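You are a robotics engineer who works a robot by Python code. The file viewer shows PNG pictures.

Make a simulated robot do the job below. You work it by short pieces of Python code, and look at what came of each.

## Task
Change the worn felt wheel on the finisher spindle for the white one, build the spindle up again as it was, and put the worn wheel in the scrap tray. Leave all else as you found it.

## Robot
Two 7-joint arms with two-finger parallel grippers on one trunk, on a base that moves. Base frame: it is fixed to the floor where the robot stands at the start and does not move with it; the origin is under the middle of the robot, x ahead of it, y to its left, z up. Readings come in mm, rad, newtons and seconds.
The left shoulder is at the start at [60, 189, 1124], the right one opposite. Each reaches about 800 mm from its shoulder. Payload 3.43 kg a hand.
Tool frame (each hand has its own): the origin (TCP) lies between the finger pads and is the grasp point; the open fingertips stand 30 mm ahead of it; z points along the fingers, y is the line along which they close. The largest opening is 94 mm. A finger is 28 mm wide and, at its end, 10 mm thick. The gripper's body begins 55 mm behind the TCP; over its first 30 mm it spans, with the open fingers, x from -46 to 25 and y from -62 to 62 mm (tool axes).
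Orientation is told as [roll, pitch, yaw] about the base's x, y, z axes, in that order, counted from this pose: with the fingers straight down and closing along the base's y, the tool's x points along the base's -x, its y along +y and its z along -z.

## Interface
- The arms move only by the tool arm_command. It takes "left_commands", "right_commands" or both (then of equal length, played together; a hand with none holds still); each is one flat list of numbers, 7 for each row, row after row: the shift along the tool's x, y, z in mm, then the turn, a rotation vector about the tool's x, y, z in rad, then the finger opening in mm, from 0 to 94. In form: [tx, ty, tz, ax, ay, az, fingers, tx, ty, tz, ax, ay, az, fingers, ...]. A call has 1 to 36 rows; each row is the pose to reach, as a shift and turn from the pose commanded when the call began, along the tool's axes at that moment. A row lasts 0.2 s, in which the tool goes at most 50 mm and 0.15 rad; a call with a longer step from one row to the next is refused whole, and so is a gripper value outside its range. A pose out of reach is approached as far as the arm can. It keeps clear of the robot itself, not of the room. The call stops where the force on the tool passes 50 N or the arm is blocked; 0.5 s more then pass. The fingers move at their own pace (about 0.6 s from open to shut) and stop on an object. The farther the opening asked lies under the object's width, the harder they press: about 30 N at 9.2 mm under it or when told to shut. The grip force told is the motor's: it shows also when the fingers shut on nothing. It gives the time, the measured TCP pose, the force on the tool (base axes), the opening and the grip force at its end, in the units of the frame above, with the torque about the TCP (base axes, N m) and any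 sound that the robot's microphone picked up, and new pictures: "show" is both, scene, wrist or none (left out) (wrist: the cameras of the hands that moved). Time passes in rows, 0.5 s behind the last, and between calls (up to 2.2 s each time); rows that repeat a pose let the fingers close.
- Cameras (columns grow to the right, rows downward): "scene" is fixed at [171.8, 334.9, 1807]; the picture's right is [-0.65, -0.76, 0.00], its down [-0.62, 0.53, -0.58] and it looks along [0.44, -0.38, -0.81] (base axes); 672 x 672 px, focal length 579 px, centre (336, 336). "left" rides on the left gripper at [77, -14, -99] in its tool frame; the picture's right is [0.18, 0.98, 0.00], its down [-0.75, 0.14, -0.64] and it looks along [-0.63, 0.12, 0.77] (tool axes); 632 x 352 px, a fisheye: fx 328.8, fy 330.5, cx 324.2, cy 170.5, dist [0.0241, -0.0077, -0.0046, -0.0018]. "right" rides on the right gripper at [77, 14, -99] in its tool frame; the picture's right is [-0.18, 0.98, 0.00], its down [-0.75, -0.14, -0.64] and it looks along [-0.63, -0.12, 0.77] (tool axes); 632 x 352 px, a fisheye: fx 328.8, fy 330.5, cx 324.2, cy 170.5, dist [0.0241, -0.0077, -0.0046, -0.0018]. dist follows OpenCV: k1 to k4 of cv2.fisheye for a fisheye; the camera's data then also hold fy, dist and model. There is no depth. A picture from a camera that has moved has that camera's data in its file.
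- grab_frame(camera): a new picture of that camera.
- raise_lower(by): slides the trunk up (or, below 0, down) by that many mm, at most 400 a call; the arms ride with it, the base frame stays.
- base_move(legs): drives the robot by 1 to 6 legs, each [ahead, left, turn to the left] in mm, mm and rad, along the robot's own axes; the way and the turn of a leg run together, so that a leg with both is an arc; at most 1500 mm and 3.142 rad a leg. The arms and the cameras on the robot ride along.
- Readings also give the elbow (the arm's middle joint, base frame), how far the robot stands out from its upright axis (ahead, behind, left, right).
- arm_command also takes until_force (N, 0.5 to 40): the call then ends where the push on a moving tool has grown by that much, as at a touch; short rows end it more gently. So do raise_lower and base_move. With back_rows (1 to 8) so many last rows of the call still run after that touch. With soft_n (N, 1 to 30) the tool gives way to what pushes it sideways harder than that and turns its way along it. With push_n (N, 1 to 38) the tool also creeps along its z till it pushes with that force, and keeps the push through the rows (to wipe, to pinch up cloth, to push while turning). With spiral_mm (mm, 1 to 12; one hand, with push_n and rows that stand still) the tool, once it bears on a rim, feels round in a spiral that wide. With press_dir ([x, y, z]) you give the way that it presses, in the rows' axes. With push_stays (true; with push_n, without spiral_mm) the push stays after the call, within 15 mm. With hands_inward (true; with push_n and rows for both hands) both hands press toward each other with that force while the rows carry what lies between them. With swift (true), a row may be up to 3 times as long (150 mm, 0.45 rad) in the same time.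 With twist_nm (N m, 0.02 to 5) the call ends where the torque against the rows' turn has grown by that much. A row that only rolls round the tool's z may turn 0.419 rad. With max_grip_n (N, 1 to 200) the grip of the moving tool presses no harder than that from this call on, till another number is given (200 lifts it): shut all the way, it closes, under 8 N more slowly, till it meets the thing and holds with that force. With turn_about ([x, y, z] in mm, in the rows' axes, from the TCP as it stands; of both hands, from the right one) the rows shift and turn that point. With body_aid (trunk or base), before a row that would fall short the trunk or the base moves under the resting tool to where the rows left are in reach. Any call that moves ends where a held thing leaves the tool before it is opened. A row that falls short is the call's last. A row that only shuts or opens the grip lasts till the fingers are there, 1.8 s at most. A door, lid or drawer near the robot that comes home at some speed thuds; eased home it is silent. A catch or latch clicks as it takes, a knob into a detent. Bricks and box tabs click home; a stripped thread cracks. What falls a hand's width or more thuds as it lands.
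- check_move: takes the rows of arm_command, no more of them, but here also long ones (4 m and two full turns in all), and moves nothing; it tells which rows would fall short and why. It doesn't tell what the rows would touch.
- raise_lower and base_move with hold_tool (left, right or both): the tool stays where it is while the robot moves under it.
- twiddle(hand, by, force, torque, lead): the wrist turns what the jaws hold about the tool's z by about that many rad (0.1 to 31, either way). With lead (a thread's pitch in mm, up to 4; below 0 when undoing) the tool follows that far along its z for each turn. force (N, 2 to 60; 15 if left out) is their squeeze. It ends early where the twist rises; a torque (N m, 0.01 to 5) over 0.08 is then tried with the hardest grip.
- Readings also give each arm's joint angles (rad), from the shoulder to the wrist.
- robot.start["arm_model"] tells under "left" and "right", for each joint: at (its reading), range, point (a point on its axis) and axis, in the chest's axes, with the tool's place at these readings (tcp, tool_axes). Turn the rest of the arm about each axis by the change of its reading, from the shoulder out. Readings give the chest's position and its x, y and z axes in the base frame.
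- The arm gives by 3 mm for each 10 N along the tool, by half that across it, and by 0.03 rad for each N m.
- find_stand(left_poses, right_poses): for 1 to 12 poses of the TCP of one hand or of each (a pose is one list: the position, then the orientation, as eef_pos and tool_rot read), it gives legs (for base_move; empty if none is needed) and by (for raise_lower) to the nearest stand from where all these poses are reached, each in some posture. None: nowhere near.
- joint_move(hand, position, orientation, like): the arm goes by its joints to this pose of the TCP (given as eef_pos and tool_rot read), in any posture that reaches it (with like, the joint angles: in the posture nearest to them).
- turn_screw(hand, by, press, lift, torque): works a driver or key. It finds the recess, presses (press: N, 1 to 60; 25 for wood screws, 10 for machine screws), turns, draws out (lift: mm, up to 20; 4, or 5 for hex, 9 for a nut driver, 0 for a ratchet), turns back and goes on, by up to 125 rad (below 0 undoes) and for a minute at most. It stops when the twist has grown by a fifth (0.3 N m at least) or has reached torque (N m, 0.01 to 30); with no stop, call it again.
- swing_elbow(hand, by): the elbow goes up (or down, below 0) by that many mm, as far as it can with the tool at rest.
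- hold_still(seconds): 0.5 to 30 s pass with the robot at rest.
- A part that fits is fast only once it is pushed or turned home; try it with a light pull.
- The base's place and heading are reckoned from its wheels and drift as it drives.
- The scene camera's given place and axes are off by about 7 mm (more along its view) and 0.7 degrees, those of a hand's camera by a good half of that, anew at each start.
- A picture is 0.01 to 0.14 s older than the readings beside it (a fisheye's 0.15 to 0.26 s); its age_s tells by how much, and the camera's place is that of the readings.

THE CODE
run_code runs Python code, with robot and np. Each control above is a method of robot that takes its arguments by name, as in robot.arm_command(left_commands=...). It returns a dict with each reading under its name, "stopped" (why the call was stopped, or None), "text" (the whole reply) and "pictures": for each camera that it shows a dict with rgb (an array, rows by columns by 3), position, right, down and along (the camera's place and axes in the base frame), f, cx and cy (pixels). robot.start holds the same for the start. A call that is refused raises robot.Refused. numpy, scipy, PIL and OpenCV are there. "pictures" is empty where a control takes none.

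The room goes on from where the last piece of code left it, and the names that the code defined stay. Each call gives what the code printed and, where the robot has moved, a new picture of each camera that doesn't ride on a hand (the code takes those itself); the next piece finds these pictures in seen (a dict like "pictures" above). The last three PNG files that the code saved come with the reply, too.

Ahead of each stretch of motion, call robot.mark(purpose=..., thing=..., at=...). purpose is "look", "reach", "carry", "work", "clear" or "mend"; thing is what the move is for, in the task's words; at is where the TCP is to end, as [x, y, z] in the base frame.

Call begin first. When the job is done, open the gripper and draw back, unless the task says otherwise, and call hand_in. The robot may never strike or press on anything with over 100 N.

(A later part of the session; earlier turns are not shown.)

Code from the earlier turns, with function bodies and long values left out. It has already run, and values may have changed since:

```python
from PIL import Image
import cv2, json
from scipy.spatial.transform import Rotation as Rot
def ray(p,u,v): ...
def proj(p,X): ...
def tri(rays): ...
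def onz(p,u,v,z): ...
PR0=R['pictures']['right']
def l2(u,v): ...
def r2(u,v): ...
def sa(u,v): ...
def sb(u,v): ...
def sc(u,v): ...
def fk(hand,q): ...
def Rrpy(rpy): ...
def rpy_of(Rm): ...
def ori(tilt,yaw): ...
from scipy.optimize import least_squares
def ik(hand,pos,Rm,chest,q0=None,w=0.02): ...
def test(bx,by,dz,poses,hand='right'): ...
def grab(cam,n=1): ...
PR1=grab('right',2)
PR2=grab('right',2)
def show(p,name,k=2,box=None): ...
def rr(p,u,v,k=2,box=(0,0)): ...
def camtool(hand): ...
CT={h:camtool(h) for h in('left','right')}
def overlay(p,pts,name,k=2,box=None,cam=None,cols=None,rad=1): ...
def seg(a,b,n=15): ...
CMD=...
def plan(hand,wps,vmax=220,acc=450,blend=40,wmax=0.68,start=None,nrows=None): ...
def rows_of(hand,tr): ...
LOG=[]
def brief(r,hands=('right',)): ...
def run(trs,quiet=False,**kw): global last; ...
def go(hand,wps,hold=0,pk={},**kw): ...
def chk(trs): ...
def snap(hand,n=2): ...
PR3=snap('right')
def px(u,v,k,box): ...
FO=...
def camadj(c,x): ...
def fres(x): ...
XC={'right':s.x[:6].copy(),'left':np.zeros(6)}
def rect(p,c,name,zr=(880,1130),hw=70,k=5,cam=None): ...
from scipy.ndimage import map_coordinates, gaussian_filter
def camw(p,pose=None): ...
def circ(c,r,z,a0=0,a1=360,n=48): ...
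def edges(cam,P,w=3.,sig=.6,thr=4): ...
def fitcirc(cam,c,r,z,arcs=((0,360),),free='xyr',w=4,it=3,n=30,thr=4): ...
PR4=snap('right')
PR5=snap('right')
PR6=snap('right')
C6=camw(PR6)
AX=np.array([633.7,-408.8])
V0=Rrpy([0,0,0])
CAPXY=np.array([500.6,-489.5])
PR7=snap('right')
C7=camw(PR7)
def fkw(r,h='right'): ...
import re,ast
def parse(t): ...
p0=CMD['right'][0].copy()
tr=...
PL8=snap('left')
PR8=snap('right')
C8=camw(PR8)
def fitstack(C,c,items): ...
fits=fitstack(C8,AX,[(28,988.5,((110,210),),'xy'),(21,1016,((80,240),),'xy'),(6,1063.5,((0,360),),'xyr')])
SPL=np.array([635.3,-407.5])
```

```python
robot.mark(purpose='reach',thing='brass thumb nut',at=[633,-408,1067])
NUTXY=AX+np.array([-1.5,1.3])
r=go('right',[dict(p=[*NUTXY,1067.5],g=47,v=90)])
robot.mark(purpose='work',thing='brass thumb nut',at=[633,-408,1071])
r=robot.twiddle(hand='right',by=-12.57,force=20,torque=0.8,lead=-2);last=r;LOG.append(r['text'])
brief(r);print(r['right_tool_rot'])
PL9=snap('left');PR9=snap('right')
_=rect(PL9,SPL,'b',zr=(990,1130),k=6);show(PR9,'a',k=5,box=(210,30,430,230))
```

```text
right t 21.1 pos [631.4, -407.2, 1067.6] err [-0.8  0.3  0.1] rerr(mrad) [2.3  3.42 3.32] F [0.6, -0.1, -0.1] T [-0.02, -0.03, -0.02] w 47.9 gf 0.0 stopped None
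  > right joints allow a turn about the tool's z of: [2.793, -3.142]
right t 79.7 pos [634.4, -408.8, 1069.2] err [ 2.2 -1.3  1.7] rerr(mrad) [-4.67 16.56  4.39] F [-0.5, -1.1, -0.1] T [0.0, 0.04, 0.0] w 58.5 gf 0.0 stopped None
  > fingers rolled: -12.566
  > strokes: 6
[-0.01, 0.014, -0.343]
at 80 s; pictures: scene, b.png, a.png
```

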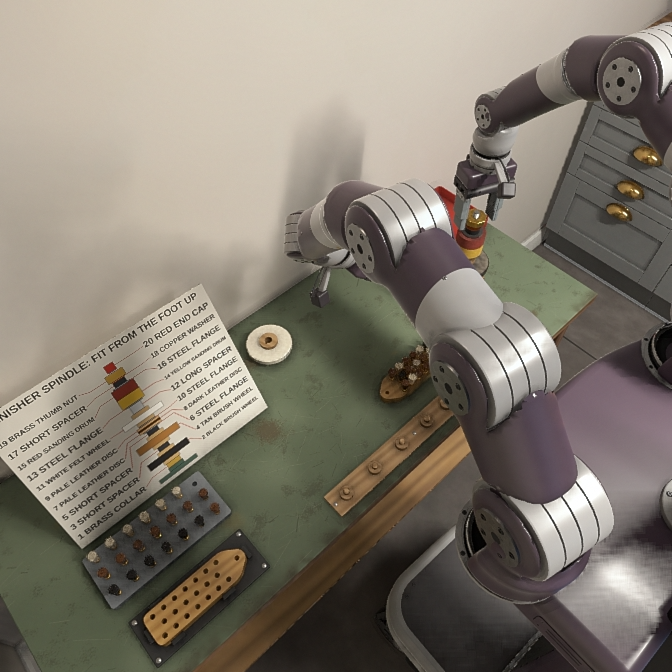

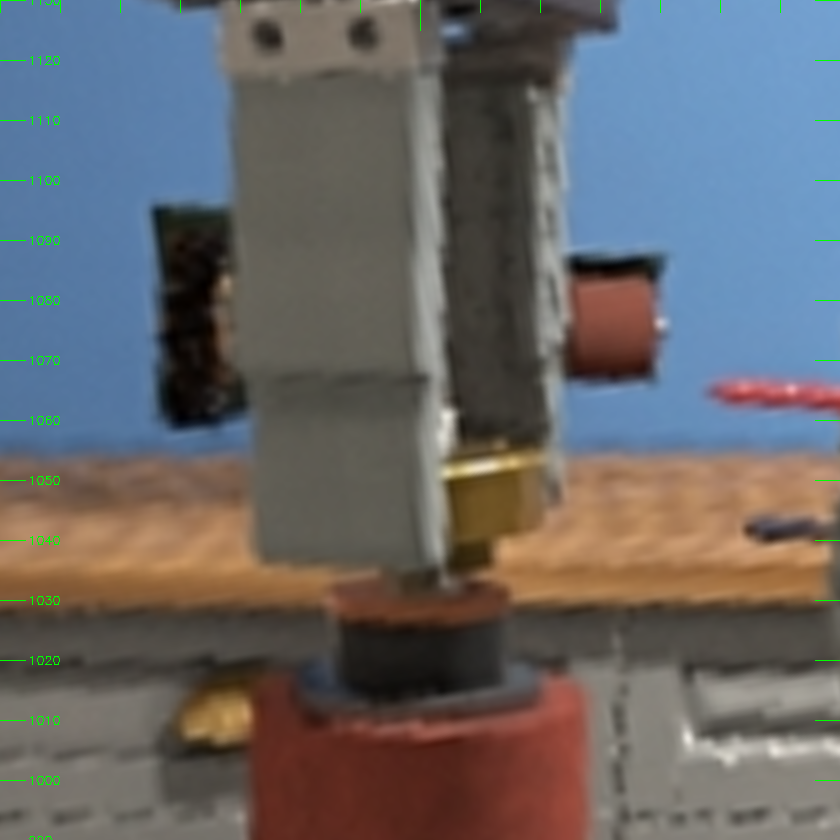

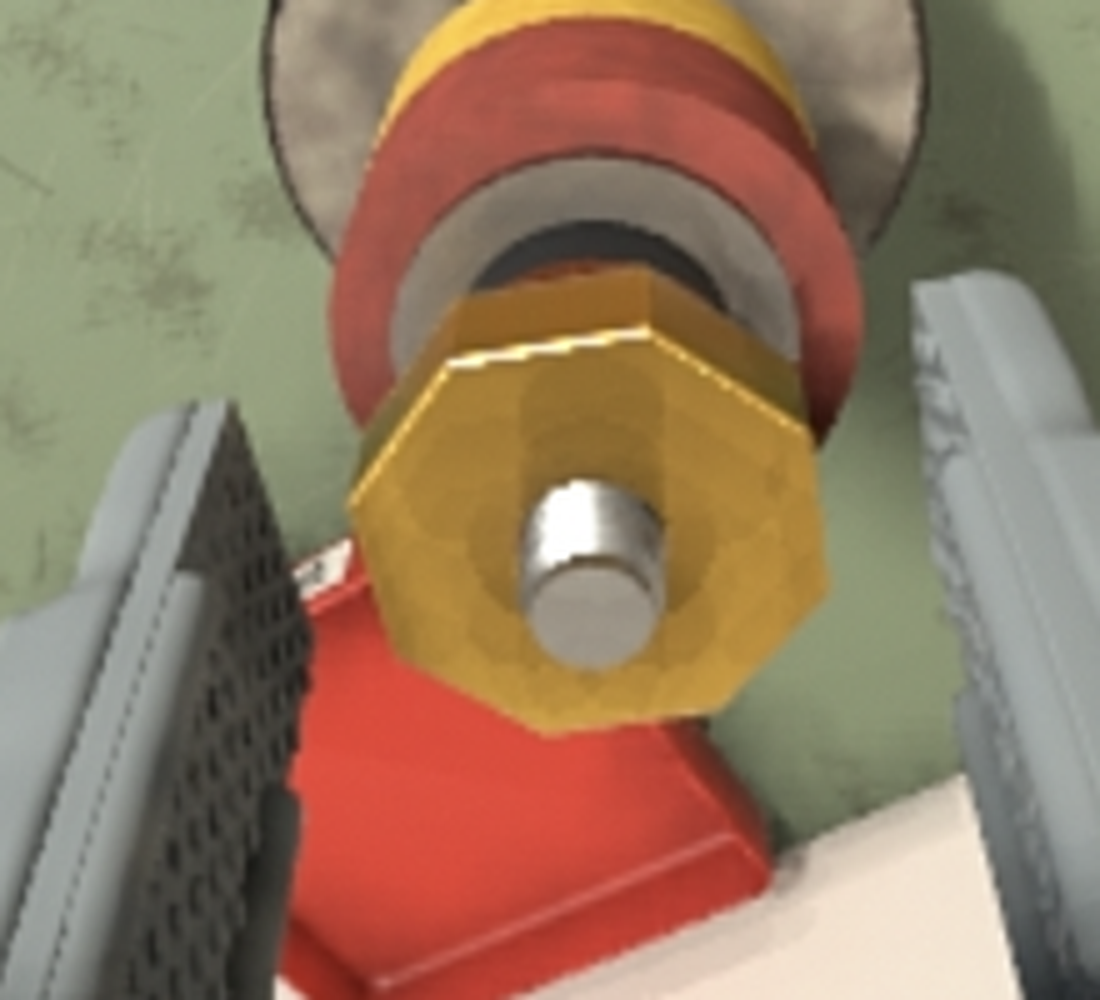

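```python
C9=camw(PR9);print(C9['tcp'],rpy_of(C9['Rt'])*1000,fkw(last))
fits=fitstack(C9,(633.4,-407.5),[(28,988.5,((110,210),),'xy'),(21,1016,((80,240),),'xy')])
def octfit(C,uvs,c,z,R=20.88):
    Vp=np.array([onz(C,*q,z) for q in uvs])[:,:2];an=np.arctan2(*(Vp-c).T[::-1]);a0=np.angle(np.mean(np.exp(8j*an)))/8;kk=np.round((an-a0)/(np.pi/4))
    def f(x):
        a=x[3]+kk*np.pi/4;return (proj(C,np.c_[x[0]+R*np.cos(a),x[1]+R*np.sin(a),np.full(len(a),x[2])])-np.array(uvs)).ravel()
    s=least_squares(f,[*c,z,a0]);return s.x[:3],np.degrees(s.x[3]),np.abs(s.fun).max()
print(octfit(C9,[px(u,v,5,(210,30)) for u,v in[(350,505),(448,362),(650,329),(812,432),(830,590),(724,708),(545,736),(398,655)]],np.array([633.4,-407.5]),1054))
print(octfit(C8,[px(u,v,6,(225,0)) for u,v in[(378,550),(484,407),(682,374),(840,480),(864,652),(755,779),(574,806),(412,705)]],np.array([633.4,-407.5]),1050))
f=fitcirc(C9,(633.4,-407.5),5.2,1063.5,((-90,90),),w=2.5,free='xy');print(f)
f=fitcirc(C8,(633.4,-407.5),5.2,1063.5,((-90,90),),w=2.5,free='xy');print(f)
```

```text
[ 634.13 -406.85 1069.98] [  -9.23   13.76 -342.5 ] (array([ 632.1 , -406.78, 1071.68]), array([ -10.05,   14.34, -343.71]))
{'x': 633.43, 'y': -407.02, 'r': 28.0, 'z': 988.5, 'rms': 0.14, 'n': 30} rel [-0.7  -0.17]
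{'x': 633.37, 'y': -407.0, 'r': 21.0, 'z': 1016.0, 'rms': 0.18, 'n': 30} rel [-0.76 -0.15]
(array([ 633.12, -406.55, 1053.22]), np.float64(3.5302749788221), np.float64(0.7015991994506408))
(array([ 633.03, -407.27, 1048.63]), np.float64(2.139225528121614), np.float64(1.6347729737790928))
{'x': 632.59, 'y': -406.6, 'r': 5.2, 'z': 1063.5, 'rms': 0.45, 'n': 28}
{'x': 632.26, 'y': -406.79, 'r': 5.2, 'z': 1063.5, 'rms': 0.33, 'n': 27}
at 80 s; pictures: none, as the robot has not moved
```

```python
def sync(hand,r,p=None,w=0.5):
    pos=np.array(r[hand+'_eef_pos'],float);Rm=Rrpy(r[hand+'_tool_rot'])
    if p is not None:
        C=camw(p);pos=(pos+C['tcp'])/2
    CMD[hand][0]=pos;CMD[hand][1]=Rm
sync('right',last,PR9);CMD['right'][2]=58.5
robot.mark(purpose='work',thing='brass thumb nut',at=[633,-408,1080])
r=go('right',[dict(p=CMD['right'][0]+[-.8,0,1.5],R=ori(0,-19.2),g=47)])
r=robot.twiddle(hand='right',by=-25,force=15,torque=0.8,lead=-2.3);last=r;LOG.append(r['text'])
brief(r);print(r['right_tool_rot'])
PL10=snap('left');PR10=snap('right')
_=rect(PL10,SPL,'b',zr=(990,1130),k=6);show(PR10,'a',k=5,box=(210,30,430,230))
```

```text
right t 80.5 pos [633.4, -409.2, 1070.9] err [-0.07 -1.38 -0.19] rerr(mrad) [ 3.49  0.9  -0.9 ] F [0.6, 0.2, 0.4] T [0.01, 0.01, 0.02] w 46.6 gf 0.1 stopped None
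  > right joints allow a turn about the tool's z of: [2.793, -3.142]
right t 140.8 pos [634.1, -409.1, 1080.9] err [ 0.63 -1.28  9.81] rerr(mrad) [  10.07   -2.34 2799.09] F [0.2, -0.1, -1.2] T [0.03, -0.03, 0.0] w 38.8 gf 14.3 stopped it has come off its thread and is still held
  > fingers rolled: -15.359
  > strokes: 6
  > stopped: it has come off its thread and is still held
[0.002, -0.007, 2.464]
at 141 s; pictures: scene, b.png, a.png
```

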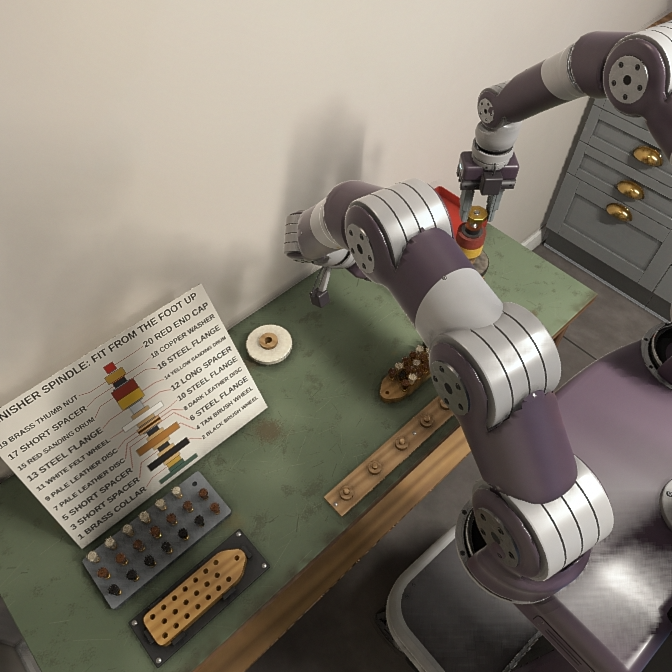

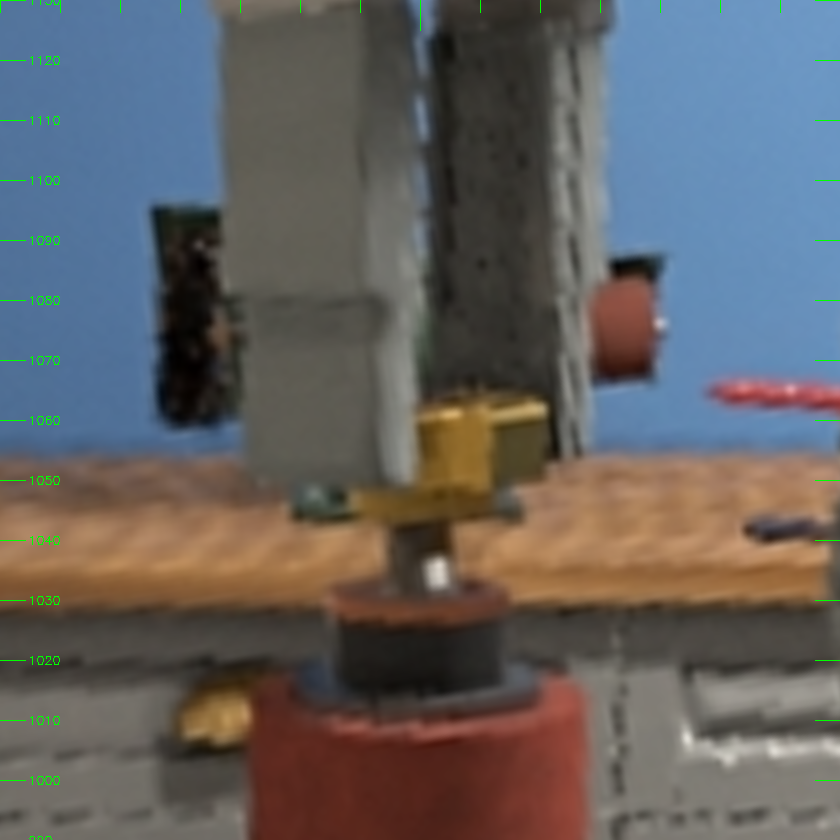

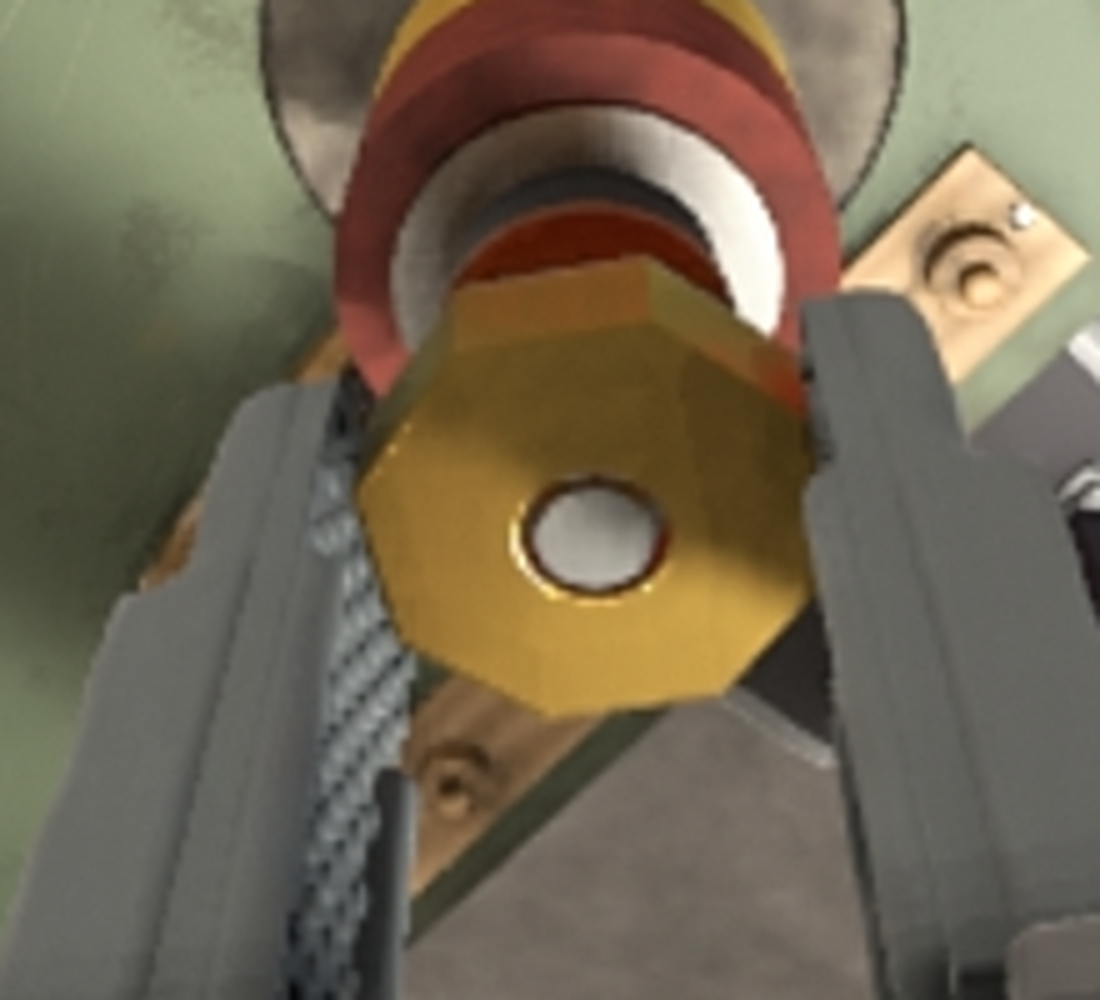

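```python
def best(p,r=None):
    r=r or last;h=p['hand'];C=camw(p)
    pos=(C['tcp']+np.array(r[h+'_eef_pos']))/2
    Rr=Rrpy(r[h+'_tool_rot']);Rm=Rot.from_rotvec(.35*Rot.from_matrix(C['Rt']@Rr.T).as_rotvec()).as_matrix()@Rr
    return camw(p,(pos,Rm))
C10=best(PR10)
o=octfit(C10,[px(u,v,5,(210,30)) for u,v in[(358,488),(455,346),(652,320),(724,694),(549,716),(402,638)]],np.array([633.4,-407.5]),1063);print(o)
NUT_T=C10['Rt'].T@(o[0]-C10['tcp']);print('nut top in tool',NUT_T,C10['tcp'])
fits=fitstack(C10,(633.4,-407.5),[(28,988.5,((280,360),),'xy'),(21,1016,((240,400),),'xy')])
CMD['right']=[C10['tcp'].copy(),C10['Rt'].copy(),32.]
PEG={1:np.array([475.2,-394.3])}
p0=CMD['right'][0]
robot.mark(purpose='carry',thing='brass thumb nut',at=[475,-394,814])
tr=plan('right',[dict(p=p0+[0,0,26],v=50,b=0),dict(p=p0+[0,0,42],b=14),dict(p=[*PEG[1],1115],R=ori(0,115),b=100),dict(p=[*PEG[1],848],R=ori(0,90))])
print(len(tr));chk({'right':tr})
r=run({'right':tr})
P=snap('right');C=best(P);show(P,'right');C11=C
```

```text
(array([ 633.61, -409.89, 1061.98]), np.float64(-16.13464580373254), np.float64(0.7433565001722116))
nut top in tool [ 1.04  0.48 18.68] [ 633.23 -408.93 1080.67]
{'x': 634.34, 'y': -409.51, 'r': 28.0, 'z': 988.5, 'rms': 0.11, 'n': 30} rel [ 1.11 -0.58]
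{'x': 634.37, 'y': -409.71, 'r': 21.0, 'z': 1016.0, 'rms': 0.22, 'n': 30} rel [ 1.14 -0.78]
15
every row is in reach
right t 145.1 pos [475.1, -393.9, 847.5] err [-0.1  0.4 -0.5] rerr(mrad) [-0.01  4.    4.2 ] F [0.2, -0.3, -1.2] T [0.04, 0.0, 0.0] w 38.8 gf 17.5 stopped None
  > right joints allow a turn about the tool's z of: [6.283, -4.014]
at 145 s; pictures: scene, right.png
```

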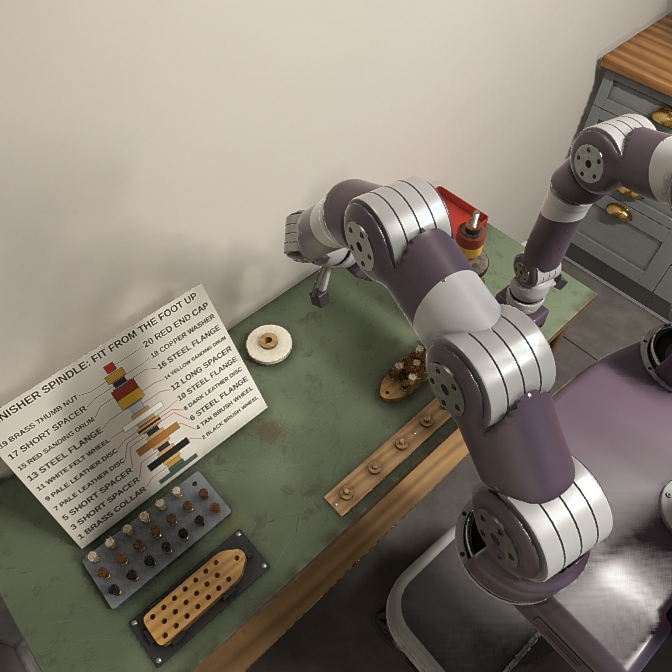

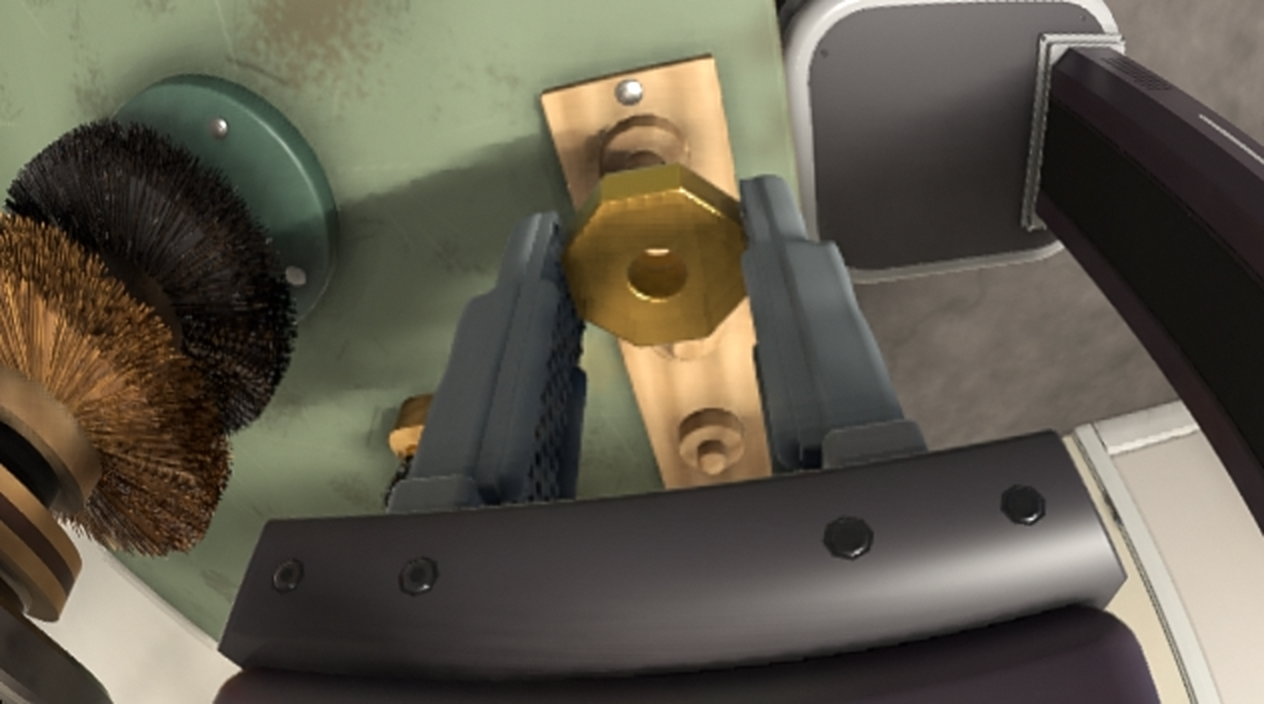

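```python
print('screw',tri([rr(C11,629,92),rr(C6,953,87),rr(C7,984,113)]))
print('corner',tri([rr(C11,541,96),rr(C6,937,179),rr(C7,959,211)]))
def pegmodel(c,zt=778): return [circ(c,12.5,zt-10),circ(c,12.5,zt),circ(c,5.5,zt,n=24),circ(c,5.5,zt+7,n=24)]
f1=fitcirc(C11,PEG[1],12.5,768,((200,340),),free='xy',w=3);f2=fitcirc(C11,PEG[1],12.5,778,((190,350),),free='xy',w=2);print(f1,f2,C11['tcp'])
nt=C11['tcp']+C11['Rt']@NUT_T;print(nt)
overlay(C11,pegmodel(PEG[1])+[circ(nt,6.5,nt[2],n=24)],'a',k=8,box=(260,25,390,180))
show(C11,'b',k=8,box=(260,25,390,180))
```

```text
screw (array([ 477.89, -412.97,  765.2 ]), [1.7, 1.5, 0.7])
corner (array([ 503.1 , -416.28,  763.56]), [1.7, 1.8, 0.5])
{'x': 476.1, 'y': -395.11, 'r': 12.5, 'z': 768.0, 'rms': 0.68, 'n': 19} {'x': 475.89, 'y': -395.04, 'r': 12.5, 'z': 778.0, 'rms': 0.6, 'n': 14} [ 474.88 -393.8   847.6 ]
[ 474.3  -394.84  828.93]
at 145 s; pictures: a.png, b.png
```

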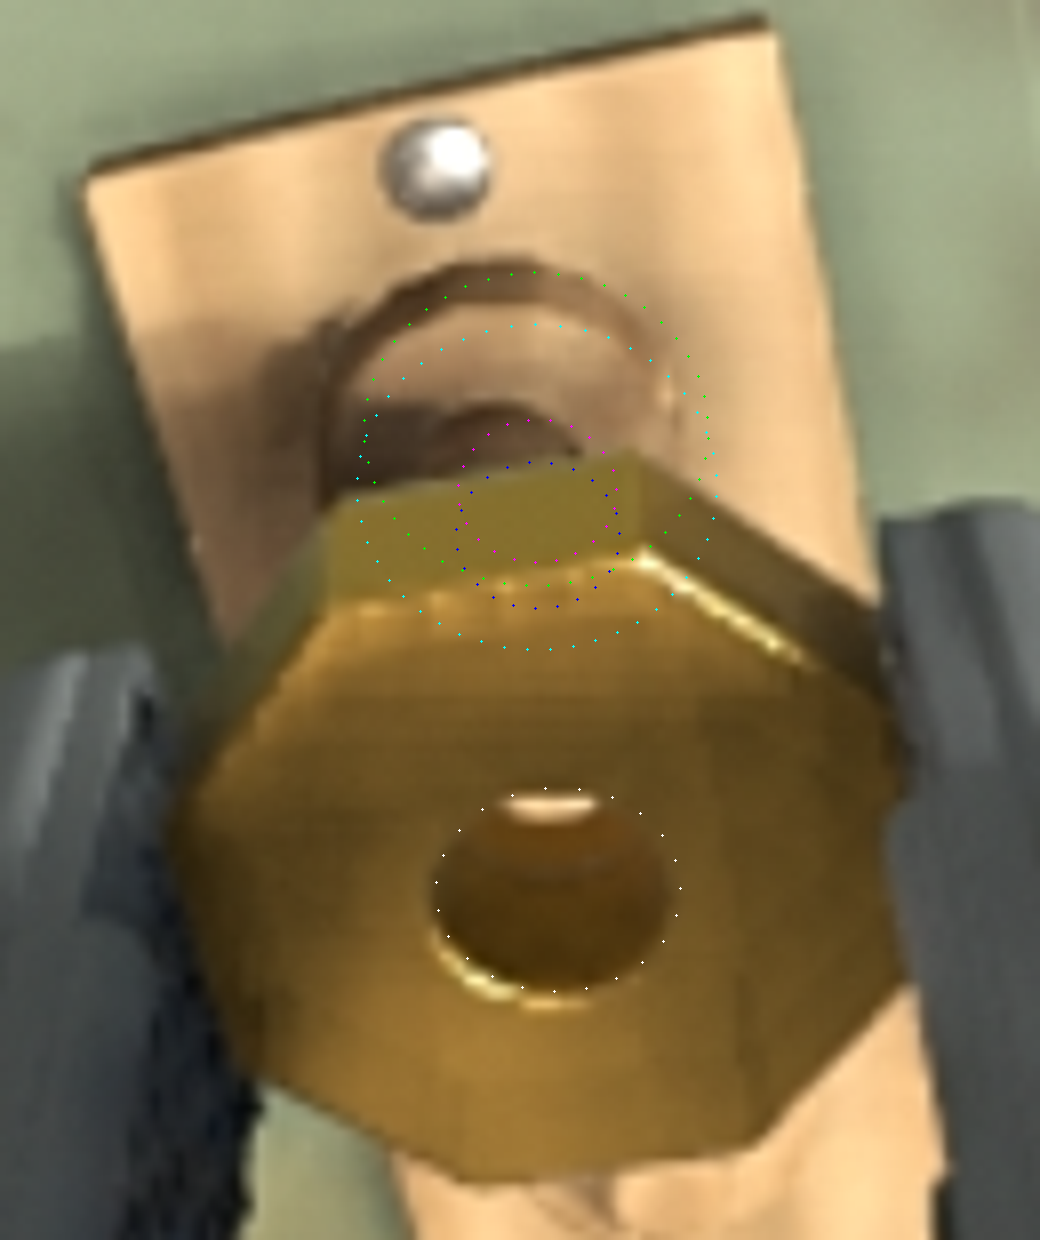

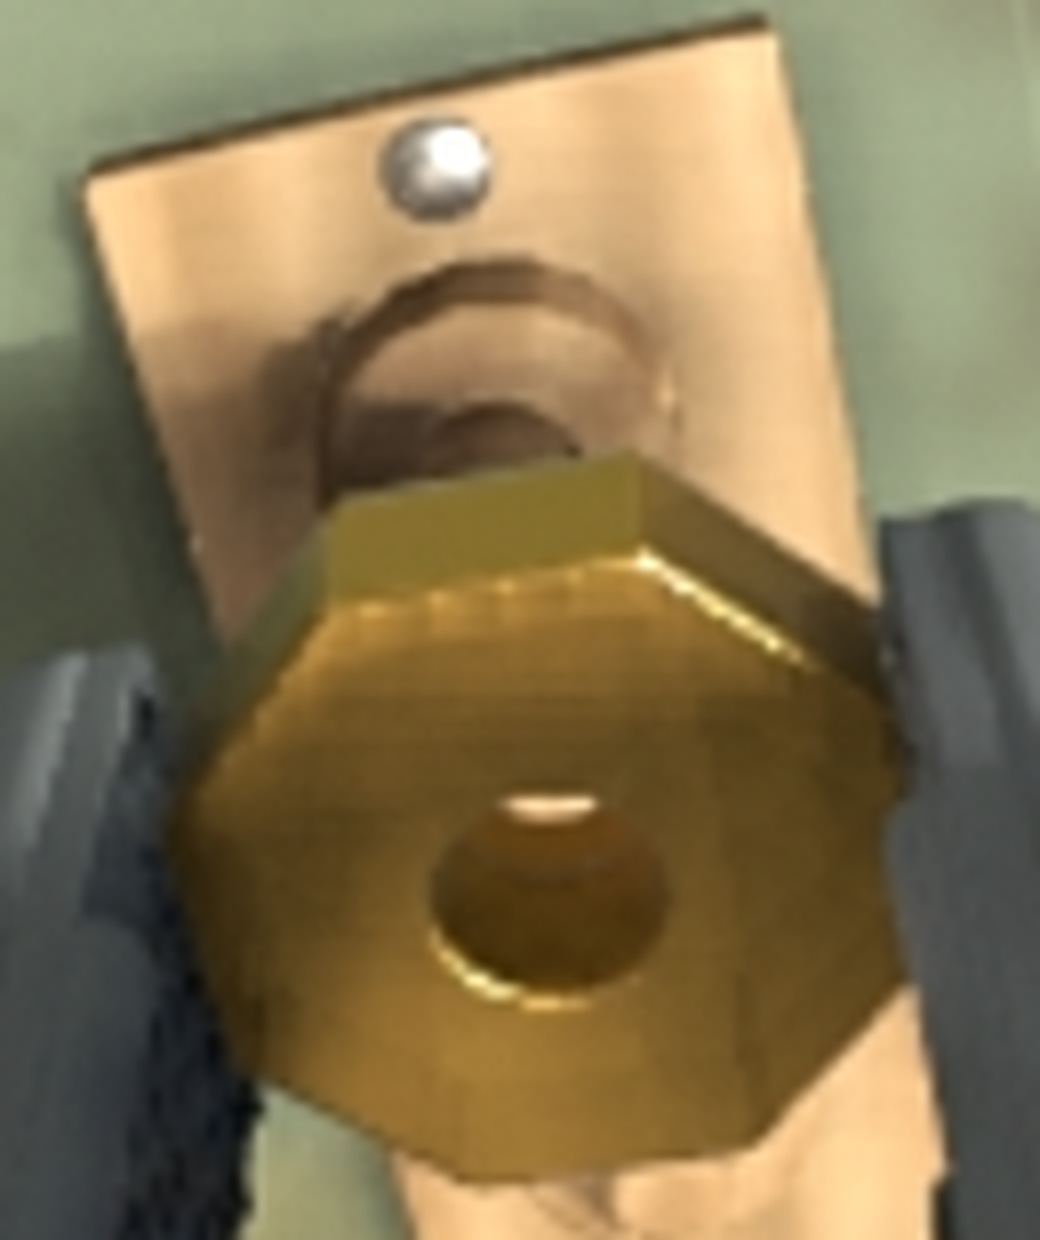

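```python
from scipy import ndimage as ndi
PICS={'0':(camw(PR0),2.5),'1':(camw(PR1),2.5),'2':(camw(PR2),1),'3':(camw(PR3),1),'4':(camw(PR4),1),'5':(camw(PR5),1),'6':(camw(PR6),1),'7':(camw(PR7),1),'8':(camw(PR8),1),'9':(camw(PR9),1),'10':(C10,.75),'11':(C11,.75)}
GX0,GY0,GK=420,-720,1.5
gx,gy=np.meshgrid(GX0+np.arange(int(520*GK))/GK,GY0+np.arange(int(900*GK))/GK,indexing='ij')
def ortho(C,z=760):
    Pw=np.c_[gx.ravel(),gy.ravel(),np.full(gx.size,z)]
    uv=proj(C,Pw).astype(np.float32);ok=((Pw-C['position'])@C['along']>0.3*np.linalg.norm(Pw-C['position'],axis=1))
    im_=C['rgb'].astype(np.float32);g=gaussian_filter(im_,(1.5,1.5,0))
    m=(g[...,1]>g[...,0]*1.0)&(g[...,1]>g[...,2]*1.14)&(g[...,1]>50)
    m=ndi.binary_opening(m,iterations=2);m=ndi.binary_closing(m,iterations=3)
    lab,n=ndi.label(~m);sz=ndi.sum(~m,lab,range(1,n+1));m|=np.isin(lab,1+np.where(sz<900)[0])
    m=ndi.binary_erosion(m,iterations=2)
    U=uv[:,0].reshape(gx.shape);Vv=uv[:,1].reshape(gx.shape)
    o=cv2.remap(np.log(im_[...,1]+5),U,Vv,cv2.INTER_CUBIC);mm=cv2.remap(m.astype(np.uint8),U,Vv,cv2.INTER_NEAREST)*ok.reshape(gx.shape)
    o=gaussian_filter(o,1.2*GK)-gaussian_filter(o*mm,5*GK)/np.maximum(gaussian_filter(mm.astype(np.float32),5*GK),1e-3)
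    return (o*mm).astype(np.float32),mm.astype(bool)
OR={k:ortho(v[0]) for k,v in PICS.items()}
hw=int(16*GK);sr=int(9*GK)
def match(keys):
    tracks=[]
    full={k:ndi.minimum_filter(OR[k][1],2*hw+1) for k in keys}
    for i in range(hw+sr,gx.shape[0]-hw-sr,hw):
        for j in range(hw+sr,gx.shape[1]-hw-sr,hw):
            ks=[k for k in keys if full[k][i,j]]
            if len(ks)<2: continue
            X=np.array([gx[i,j],gy[i,j],760]);ks.sort(key=lambda k:np.linalg.norm(X-PICS[k][0]['position']))
            T=OR[ks[0]][0][i-hw:i+hw+1,j-hw:j+hw+1]
            if T.std()<.008: continue
            tr_={ks[0]:proj(PICS[ks[0]][0],X)[0]}
            for k in ks[1:]:
                M=cv2.matchTemplate(OR[k][0][i-hw-sr:i+hw+sr+1,j-hw-sr:j+hw+sr+1],T,cv2.TM_CCOEFF_NORMED)
                a,b=np.unravel_index(M.argmax(),M.shape)
                if M[a,b]<.75 or min(a,b)==0 or max(a,b)==2*sr: continue
                ca=M[a-1,b]-2*M[a,b]+M[a+1,b];cb=M[a,b-1]-2*M[a,b]+M[a,b+1]
                if max(ca,cb)>-.008: continue
                da=.5*(M[a-1,b]-M[a+1,b])/ca;db=.5*(M[a,b-1]-M[a,b+1])/cb
                tr_[k]=proj(PICS[k][0],X+np.array([a+da-sr,b+db-sr,0])/GK)[0]
            if len(tr_)>1: tracks.append((X,tr_))
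    return tracks
TRK=match(list(PICS));print(len(TRK),{k:sum(k in t[1] for t in TRK) for k in PICS})
Image.fromarray(np.clip(128+1500*np.vstack([OR['2'][0][:400],OR['6'][0][:400],OR['11'][0][:400]]),0,255).astype(np.uint8)).save('a.png')
```

```text
392 {'0': 137, '1': 165, '2': 254, '3': 148, '4': 176, '5': 173, '6': 68, '7': 60, '8': 132, '9': 132, '10': 155, '11': 5}
at 145 s; pictures: a.png
```

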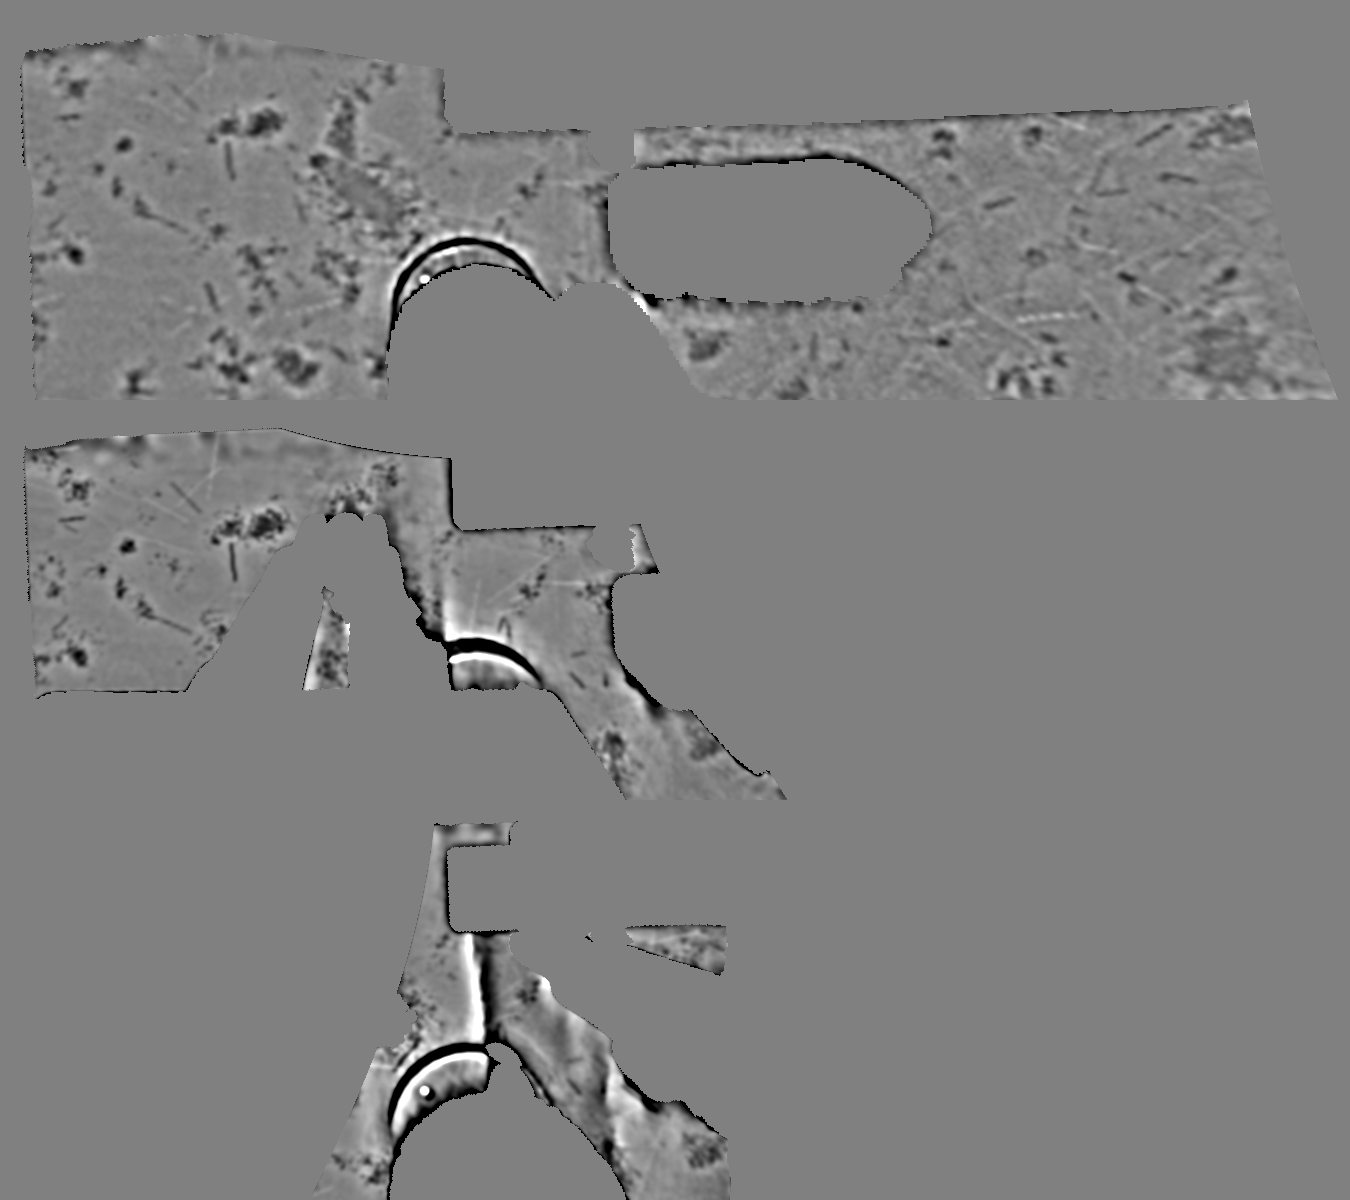

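```python
def rays_t(uv):
    c=CT['right'];uv=np.atleast_2d(uv);x=(uv[:,0]-c['cx'])/c['f'];y=(uv[:,1]-c['cy'])/c['fy'];td=np.hypot(x,y);k=c['dist'];t=td.copy()
    for _ in range(12):
        t2=t*t;t-=(t*(1+k[0]*t2+k[1]*t2**2+k[2]*t2**3+k[3]*t2**4)-td)/(1+3*k[0]*t2+5*k[1]*t2**2+7*k[2]*t2**3+9*k[3]*t2**4)
    s=np.sin(t)/np.maximum(td,1e-12);return np.c_[x*s,y*s,np.cos(t)]
def mk(xc,tcp,Rt,h='right'):
    c=camadj(CT[h],xc);o=dict(c);o['position']=tcp+Rt@c['position']
    for k in('right','down','along'): o[k]=Rt@c[k]
    o['tcp']=tcp;o['Rt']=Rt;return o
h2=lambda u,v:px(u,v,2,(0,0))
PTS={'screw':([476,-413,767],{'0':h2(641,269),'2':h2(777,21),'6':px(151,305,7,(455,0)),'7':px(257,397,7,(455,0)),'10':px(1022,215,5,(210,30)),'11':px(437,168,8,(260,25))}),
 'c1':([502,-416,765],{'0':h2(643,296),'2':h2(778,51),'6':px(90,631,7,(455,0)),'7':h2(960,211),'10':px(970,147,5,(210,30)),'11':px(85,180,8,(260,25))}),
 'c2':([455,-418,765],{'0':h2(627,241),'7':px(175,8,7,(455,0)),'10':px(1090,257,5,(210,30)),'11':px(776,30,8,(260,25))})}
# circle observations: (picture, name, edge points)
CO=[]
def addcirc(k,name,c,r_,z,arc,w=2):
    C=PICS[k][0];f=fitcirc(C,c,r_,z,(arc,),free='xy',w=w+1.5);P=circ((f['x'],f['y']),r_,z,*arc,24);e=edges(C,P,w=1.5)
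    CO.append((k,name,np.radians(np.linspace(*arc,24))[[j for j,_,_ in e]],np.array([q for _,q,_ in e]),np.array([n for _,_,n in e])));return f
for k,a in (('3',180),('4',180),('5',180),('8',160),('9',160),('10',321)):
    cc=(633.3,-407.8) if k!='10' else (634.3,-409.6)
    if k not in('4','10','9'): print(k,addcirc(k,'ry',cc,28,988.5,(a-55,a+55)))
    print(k,addcirc(k,'fl',cc,21,1016,(a-80,a+80)))
print(addcirc('6','pt',(475.2,-392.85),12.64,776,(0,345)),addcirc('7','pt',(476.9,-393.3),12.7,776,(0,345)),addcirc('11','pt',(477.8,-395.5),12.5,778,(215,325)))
print(addcirc('6','pb',(475,-393.3),12.64,767,(170,300)),addcirc('7','pb',(476.7,-393.8),12.7,767,(170,300)),addcirc('11','pb',(477.8,-395.3),12.5,768,(215,350)))
def BA(x0=None):
    keys=list(PICS);nk=len(keys)
    obs={k:([i for i,t in enumerate(TRK) if k in t[1]],rays_t([t[1][k] for t in TRK if k in t[1]] or [[0,0]])) for k in keys}
    G0=dict(zb=760,ax=633.4,ay=-408,zry=988.5,rry=28,zfl=1016,rfl=21,px=477,py=-394,zpt=776,zpb=766,rp=12.5,a=14,d=1,zt=30)
    gk=list(G0);pk=list(PTS)
    x0=np.r_[XC['right'],np.zeros(6*nk),list(G0.values()),np.ravel([PTS[k][0] for k in pk])] if x0 is None else x0
    def un(x):
        cams={k:mk(x[:6],PICS[k][0]['tcp']+x[6+6*i:9+6*i],Rot.from_rotvec(x[9+6*i:12+6*i]).as_matrix()@PICS[k][0]['Rt']) for i,k in enumerate(keys)}
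        return cams,dict(zip(gk,x[6+6*nk:])),dict(zip(pk,x[6+6*nk+len(gk):].reshape(-1,3)))
    def f(x,parts=False):
        cams,G,Q=un(x);o={}
        Sx=np.zeros((len(TRK),2));Sw=np.zeros(len(TRK));tmp={}
        for k in keys:
            idx,d=obs[k]
            if not idx: continue
            c=cams[k];D=d@np.array([c['right'],c['down'],c['along']]);t=(G['zb']-c['position'][2])/D[:,2];X=c['position'][:2]+D[:,:2]*t[:,None]
            sg=np.hypot(t/329*.45/abs(D[:,2]),.25);Sx[idx]+=X/sg[:,None]**2;Sw[idx]+=1/sg**2;tmp[k]=(idx,X,sg)
        M=Sx/Sw[:,None];e=np.concatenate([((X-M[idx])/sg[:,None]).ravel() for idx,X,sg in tmp.values()]);o['trk']=np.sign(e)*np.sqrt(np.log1p(e*e))*.7
        o['pts']=np.concatenate([(proj(cams[k],Q[n])[0]-uv)/.5 for n in pk for k,uv in PTS[n][1].items()])
        cs={'ry':(G['ax'],G['ay'],G['rry'],G['zry']),'fl':(G['ax'],G['ay'],G['rfl'],G['zfl']),'pt':(G['px'],G['py'],G['rp'],G['zpt']),'pb':(G['px'],G['py'],G['rp'],G['zpb'])}
        e=np.concatenate([np.sum((proj(cams[k],np.c_[cs[n][0]+cs[n][2]*np.cos(a),cs[n][1]+cs[n][2]*np.sin(a),np.full(len(a),cs[n][3])])-q)*nn,1)/.4 for k,n,a,q,nn in CO]);o['circ']=np.sign(e)*np.sqrt(np.log1p(e*e))*.7
        c=camadj(CT['right'],x[:6]);o['fing']=np.concatenate([(proj(c,[sx*G['a'],sy*(w/2+G['d']),G['zt']])[0]-uv)/(0.5 if sx>0 else 1.5) for w,sx,sy,uv in FO])
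        o['prior']=np.r_[x[:3]/2.5,x[3:6]/.005,(G['zb']-759.8)/.8,(G['a']-14)/.7,G['d']/2,(G['zt']-30)/.7]
        o['pose']=np.concatenate([np.r_[x[6+6*i:9+6*i]/(.75*PICS[k][1]),x[9+6*i:12+6*i]/(.0014*PICS[k][1])] for i,k in enumerate(keys)])
        return o if parts else np.concatenate(list(o.values()))
    s=least_squares(f,x0,x_scale='jac',max_nfev=40)
    cams,G,Q=un(s.x);sd=np.sqrt(np.diag(np.linalg.inv(s.jac.T@s.jac)))
    print('mount',s.x[:3],s.x[3:6]*1000,'sd',sd[:3],sd[3:6]*1000);print({k:round(float(v),2) for k,v in G.items()},Q)
    print({k:round(float(np.sqrt(np.mean(v**2))),2) for k,v in f(s.x,True).items()})
    for i,k in enumerate(keys): print(k,s.x[6+6*i:9+6*i],s.x[9+6*i:12+6*i]*1000)
    return s,cams,G,Q
sBA,cams,G,Q=BA()
```

```text
3 {'x': 632.75, 'y': -407.96, 'r': 28.0, 'z': 988.5, 'rms': 0.13, 'n': 30}
3 {'x': 632.76, 'y': -407.87, 'r': 21.0, 'z': 1016.0, 'rms': 0.27, 'n': 29}
4 {'x': 632.3, 'y': -409.16, 'r': 21.0, 'z': 1016.0, 'rms': 0.24, 'n': 30}
5 {'x': 633.87, 'y': -408.01, 'r': 28.0, 'z': 988.5, 'rms': 0.12, 'n': 30}
5 {'x': 634.08, 'y': -407.81, 'r': 21.0, 'z': 1016.0, 'rms': 0.26, 'n': 28}
8 {'x': 633.44, 'y': -407.4, 'r': 28.0, 'z': 988.5, 'rms': 0.13, 'n': 30}
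8 {'x': 633.38, 'y': -407.4, 'r': 21.0, 'z': 1016.0, 'rms': 0.17, 'n': 30}
9 {'x': 633.37, 'y': -407.0, 'r': 21.0, 'z': 1016.0, 'rms': 0.18, 'n': 30}
10 {'x': 634.36, 'y': -409.7, 'r': 21.0, 'z': 1016.0, 'rms': 0.25, 'n': 30}
{'x': 475.23, 'y': -392.83, 'r': 12.64, 'z': 776.0, 'rms': 0.56, 'n': 29} {'x': 476.92, 'y': -393.32, 'r': 12.7, 'z': 776.0, 'rms': 0.55, 'n': 30} {'x': 477.24, 'y': -396.12, 'r': 12.5, 'z': 778.0, 'rms': 0.17, 'n': 30}
{'x': 474.9, 'y': -393.28, 'r': 12.64, 'z': 767.0, 'rms': 0.17, 'n': 30} {'x': 476.61, 'y': -393.87, 'r': 12.7, 'z': 767.0, 'rms': 0.12, 'n': 30} {'x': 477.43, 'y': -395.93, 'r': 12.5, 'z': 768.0, 'rms': 0.34, 'n': 25}
mount [ 0.45 -1.17  2.44] [ 2.27 -1.15  0.67] sd [0.38 0.2  0.68] [0.62 0.86 1.87]
{'zb': 759.09, 'ax': 633.9, 'ay': -408.13, 'zry': 988.12, 'rry': 27.92, 'zfl': 1016.1, 'rfl': 21.07, 'px': 477.81, 'py': -393.37, 'zpt': 774.68, 'zpb': 764.79, 'rp': 12.9, 'a': 13.8, 'd': 0.6, 'zt': 29.26} {'screw': array([ 478.52, -413.63,  765.53]), 'c1': array([ 503.45, -417.15,  764.32]), 'c2': array([ 454.02, -419.28,  764.84])}
{'trk': 0.15, 'pts': 0.57, 'circ': 0.35, 'fing': 0.83, 'prior': 0.59, 'pose': 0.77}
0 [-0.01  0.16 -0.46] [0.24 0.28 0.17]
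1 [0.63 0.57 0.77] [ 2.08 -0.94 -1.67]
2 [ 0.38 -0.59 -0.3 ] [ 0.15 -0.24  0.56]
3 [ 0.01 -0.16  0.65] [ 0.23  0.16 -0.55]
4 [0.39 1.19 0.83] [ 0.01 -1.84  0.11]
5 [-0.38 -0.51 -2.65] [ 1.75  0.86 -0.75]
6 [ 0.65 -1.16  0.53] [-1.16  1.02 -1.43]
7 [-0.66 -0.26 -0.06] [-1.06  0.54  0.4 ]
8 [-0.67 -0.05  1.28] [-1.58 -0.13 -0.13]
9 [-0.21 -0.67  0.25] [ 0.51  0.55 -0.7 ]
10 [0.12 0.86 0.09] [0.07 0.48 0.85]
11 [ 0.1   0.32 -0.07] [0.   0.1  0.28]
at 145 s; pictures: none, as the robot has not moved
```

```python
XC['right']=sBA.x[:6].copy()
def withrgb(k): c=dict(cams[k]);c['rgb']=PICS[k][0]['rgb'];return c
C10=withrgb('10');C11=withrgb('11')
o=octfit(C10,[px(u,v,5,(210,30)) for u,v in[(358,488),(455,346),(652,320),(724,694),(549,716),(402,638)]],np.array([633.4,-407.5]),1063);print(o)
NUT_T=C10['Rt'].T@(o[0]-C10['tcp']);print(NUT_T,'axis in tool',C10['Rt'].T@(np.array([G['ax'],G['ay'],1055])-C10['tcp']))
AX=np.array([G['ax'],G['ay']]);PEG[1]=np.array([G['px'],G['py']]);ZP=775.2
NUT_B=np.array([0.2,0.1,36.0])
nb=C11['tcp']+C11['Rt']@NUT_B;print('nut bottom',nb,'peg',PEG[1])
```

```text
(array([ 633.24, -408.27, 1061.39]), np.float64(-16.325099817487523), np.float64(0.8093904767914069))
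[ 0.19  0.18 19.36] axis in tool [ 0.67 -0.36 25.75]
nut bottom [ 474.68 -393.68  811.54] peg [ 477.81 -393.37]
at 145 s; pictures: none, as the robot has not moved
```

```python
def run(trs,quiet=False,**kw):
    global last
    args={h+'_commands':rows_of(h,tr) for h,tr in trs.items()}
    r=robot.arm_command(**args,**kw);last=r
    for h,tr in trs.items():
        if r['stopped']:
            m=re.search(r'row (\d+)',r['stopped']);k=int(m.group(1))-1 if m else len(tr)-1
            full=[tuple(CMD[h])]+list(tr);pm=np.array(r[h+'_eef_pos'],float);bst=None
            for j in range(max(0,k-4),min(k+1,len(tr))):
                a,b=full[j][0],full[j+1][0];d=b-a;t=np.clip((pm-a)@d/max(d@d,1e-9),0,1);q=a+t*d
                if bst is None or np.linalg.norm(q-pm)<=bst[0]: bst=(np.linalg.norm(q-pm),q,full[j+1][1],full[k+1][2])
            CMD[h]=[bst[1].copy(),bst[2].copy(),bst[3]]
        else: CMD[h]=[tr[-1][0].copy(),tr[-1][1].copy(),tr[-1][2]]
    LOG.append(r['text'])
    if not quiet: brief(r,tuple(trs))
    return r
def brief(r,hands=('right',)):
    for h in hands:
        d=np.array(r[h+'_eef_pos'])-CMD[h][0]
        dr=Rot.from_matrix(Rrpy(r[h+'_tool_rot'])@CMD[h][1].T).as_rotvec()
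        print(h,'t',r['clock'],'pos',r[h+'_eef_pos'],'err',d,'rerr',np.round(dr*1000),'F',r[h+'_contact_force'],'T',r[h+'_wrist_torque'],'w',r[h+'_gripper_width'],'gf',r[h+'_gripper_force'])
    std=('clock','left_','right_','trunk travel','robot x','stands out','chest ','right joints','left joints')
    for l in r['text'].split('\n'):
        if not l.startswith(std): print('  >',l[:200])
t=CMD['right'][0][:2]+PEG[1]-nb[:2]
r=go('right',[dict(p=[*t,826],v=25,b=0),dict(p=[*t,807],v=10)],until_force=2.5)
P=snap('right');C=best(P);print(C['tcp']);show(P,'a',k=6,box=(240,25,420,200))
```

```text
right t 147.7 pos [479.4, -395.4, 819.8] err [ 1.07 -1.41  0.  ] rerr [ 3. -6.  5.] F [0.4, 0.2, -1.1] T [0.01, 0.01, -0.02] w 38.8 gf 17.5
  > stopped in row 10 (right hand): the force on the tool changed by as much as was asked; the commanded pose now lies on the row's line, as far along as the tool got
[ 478.32 -395.38  819.91]
at 148 s; pictures: scene, a.png
```

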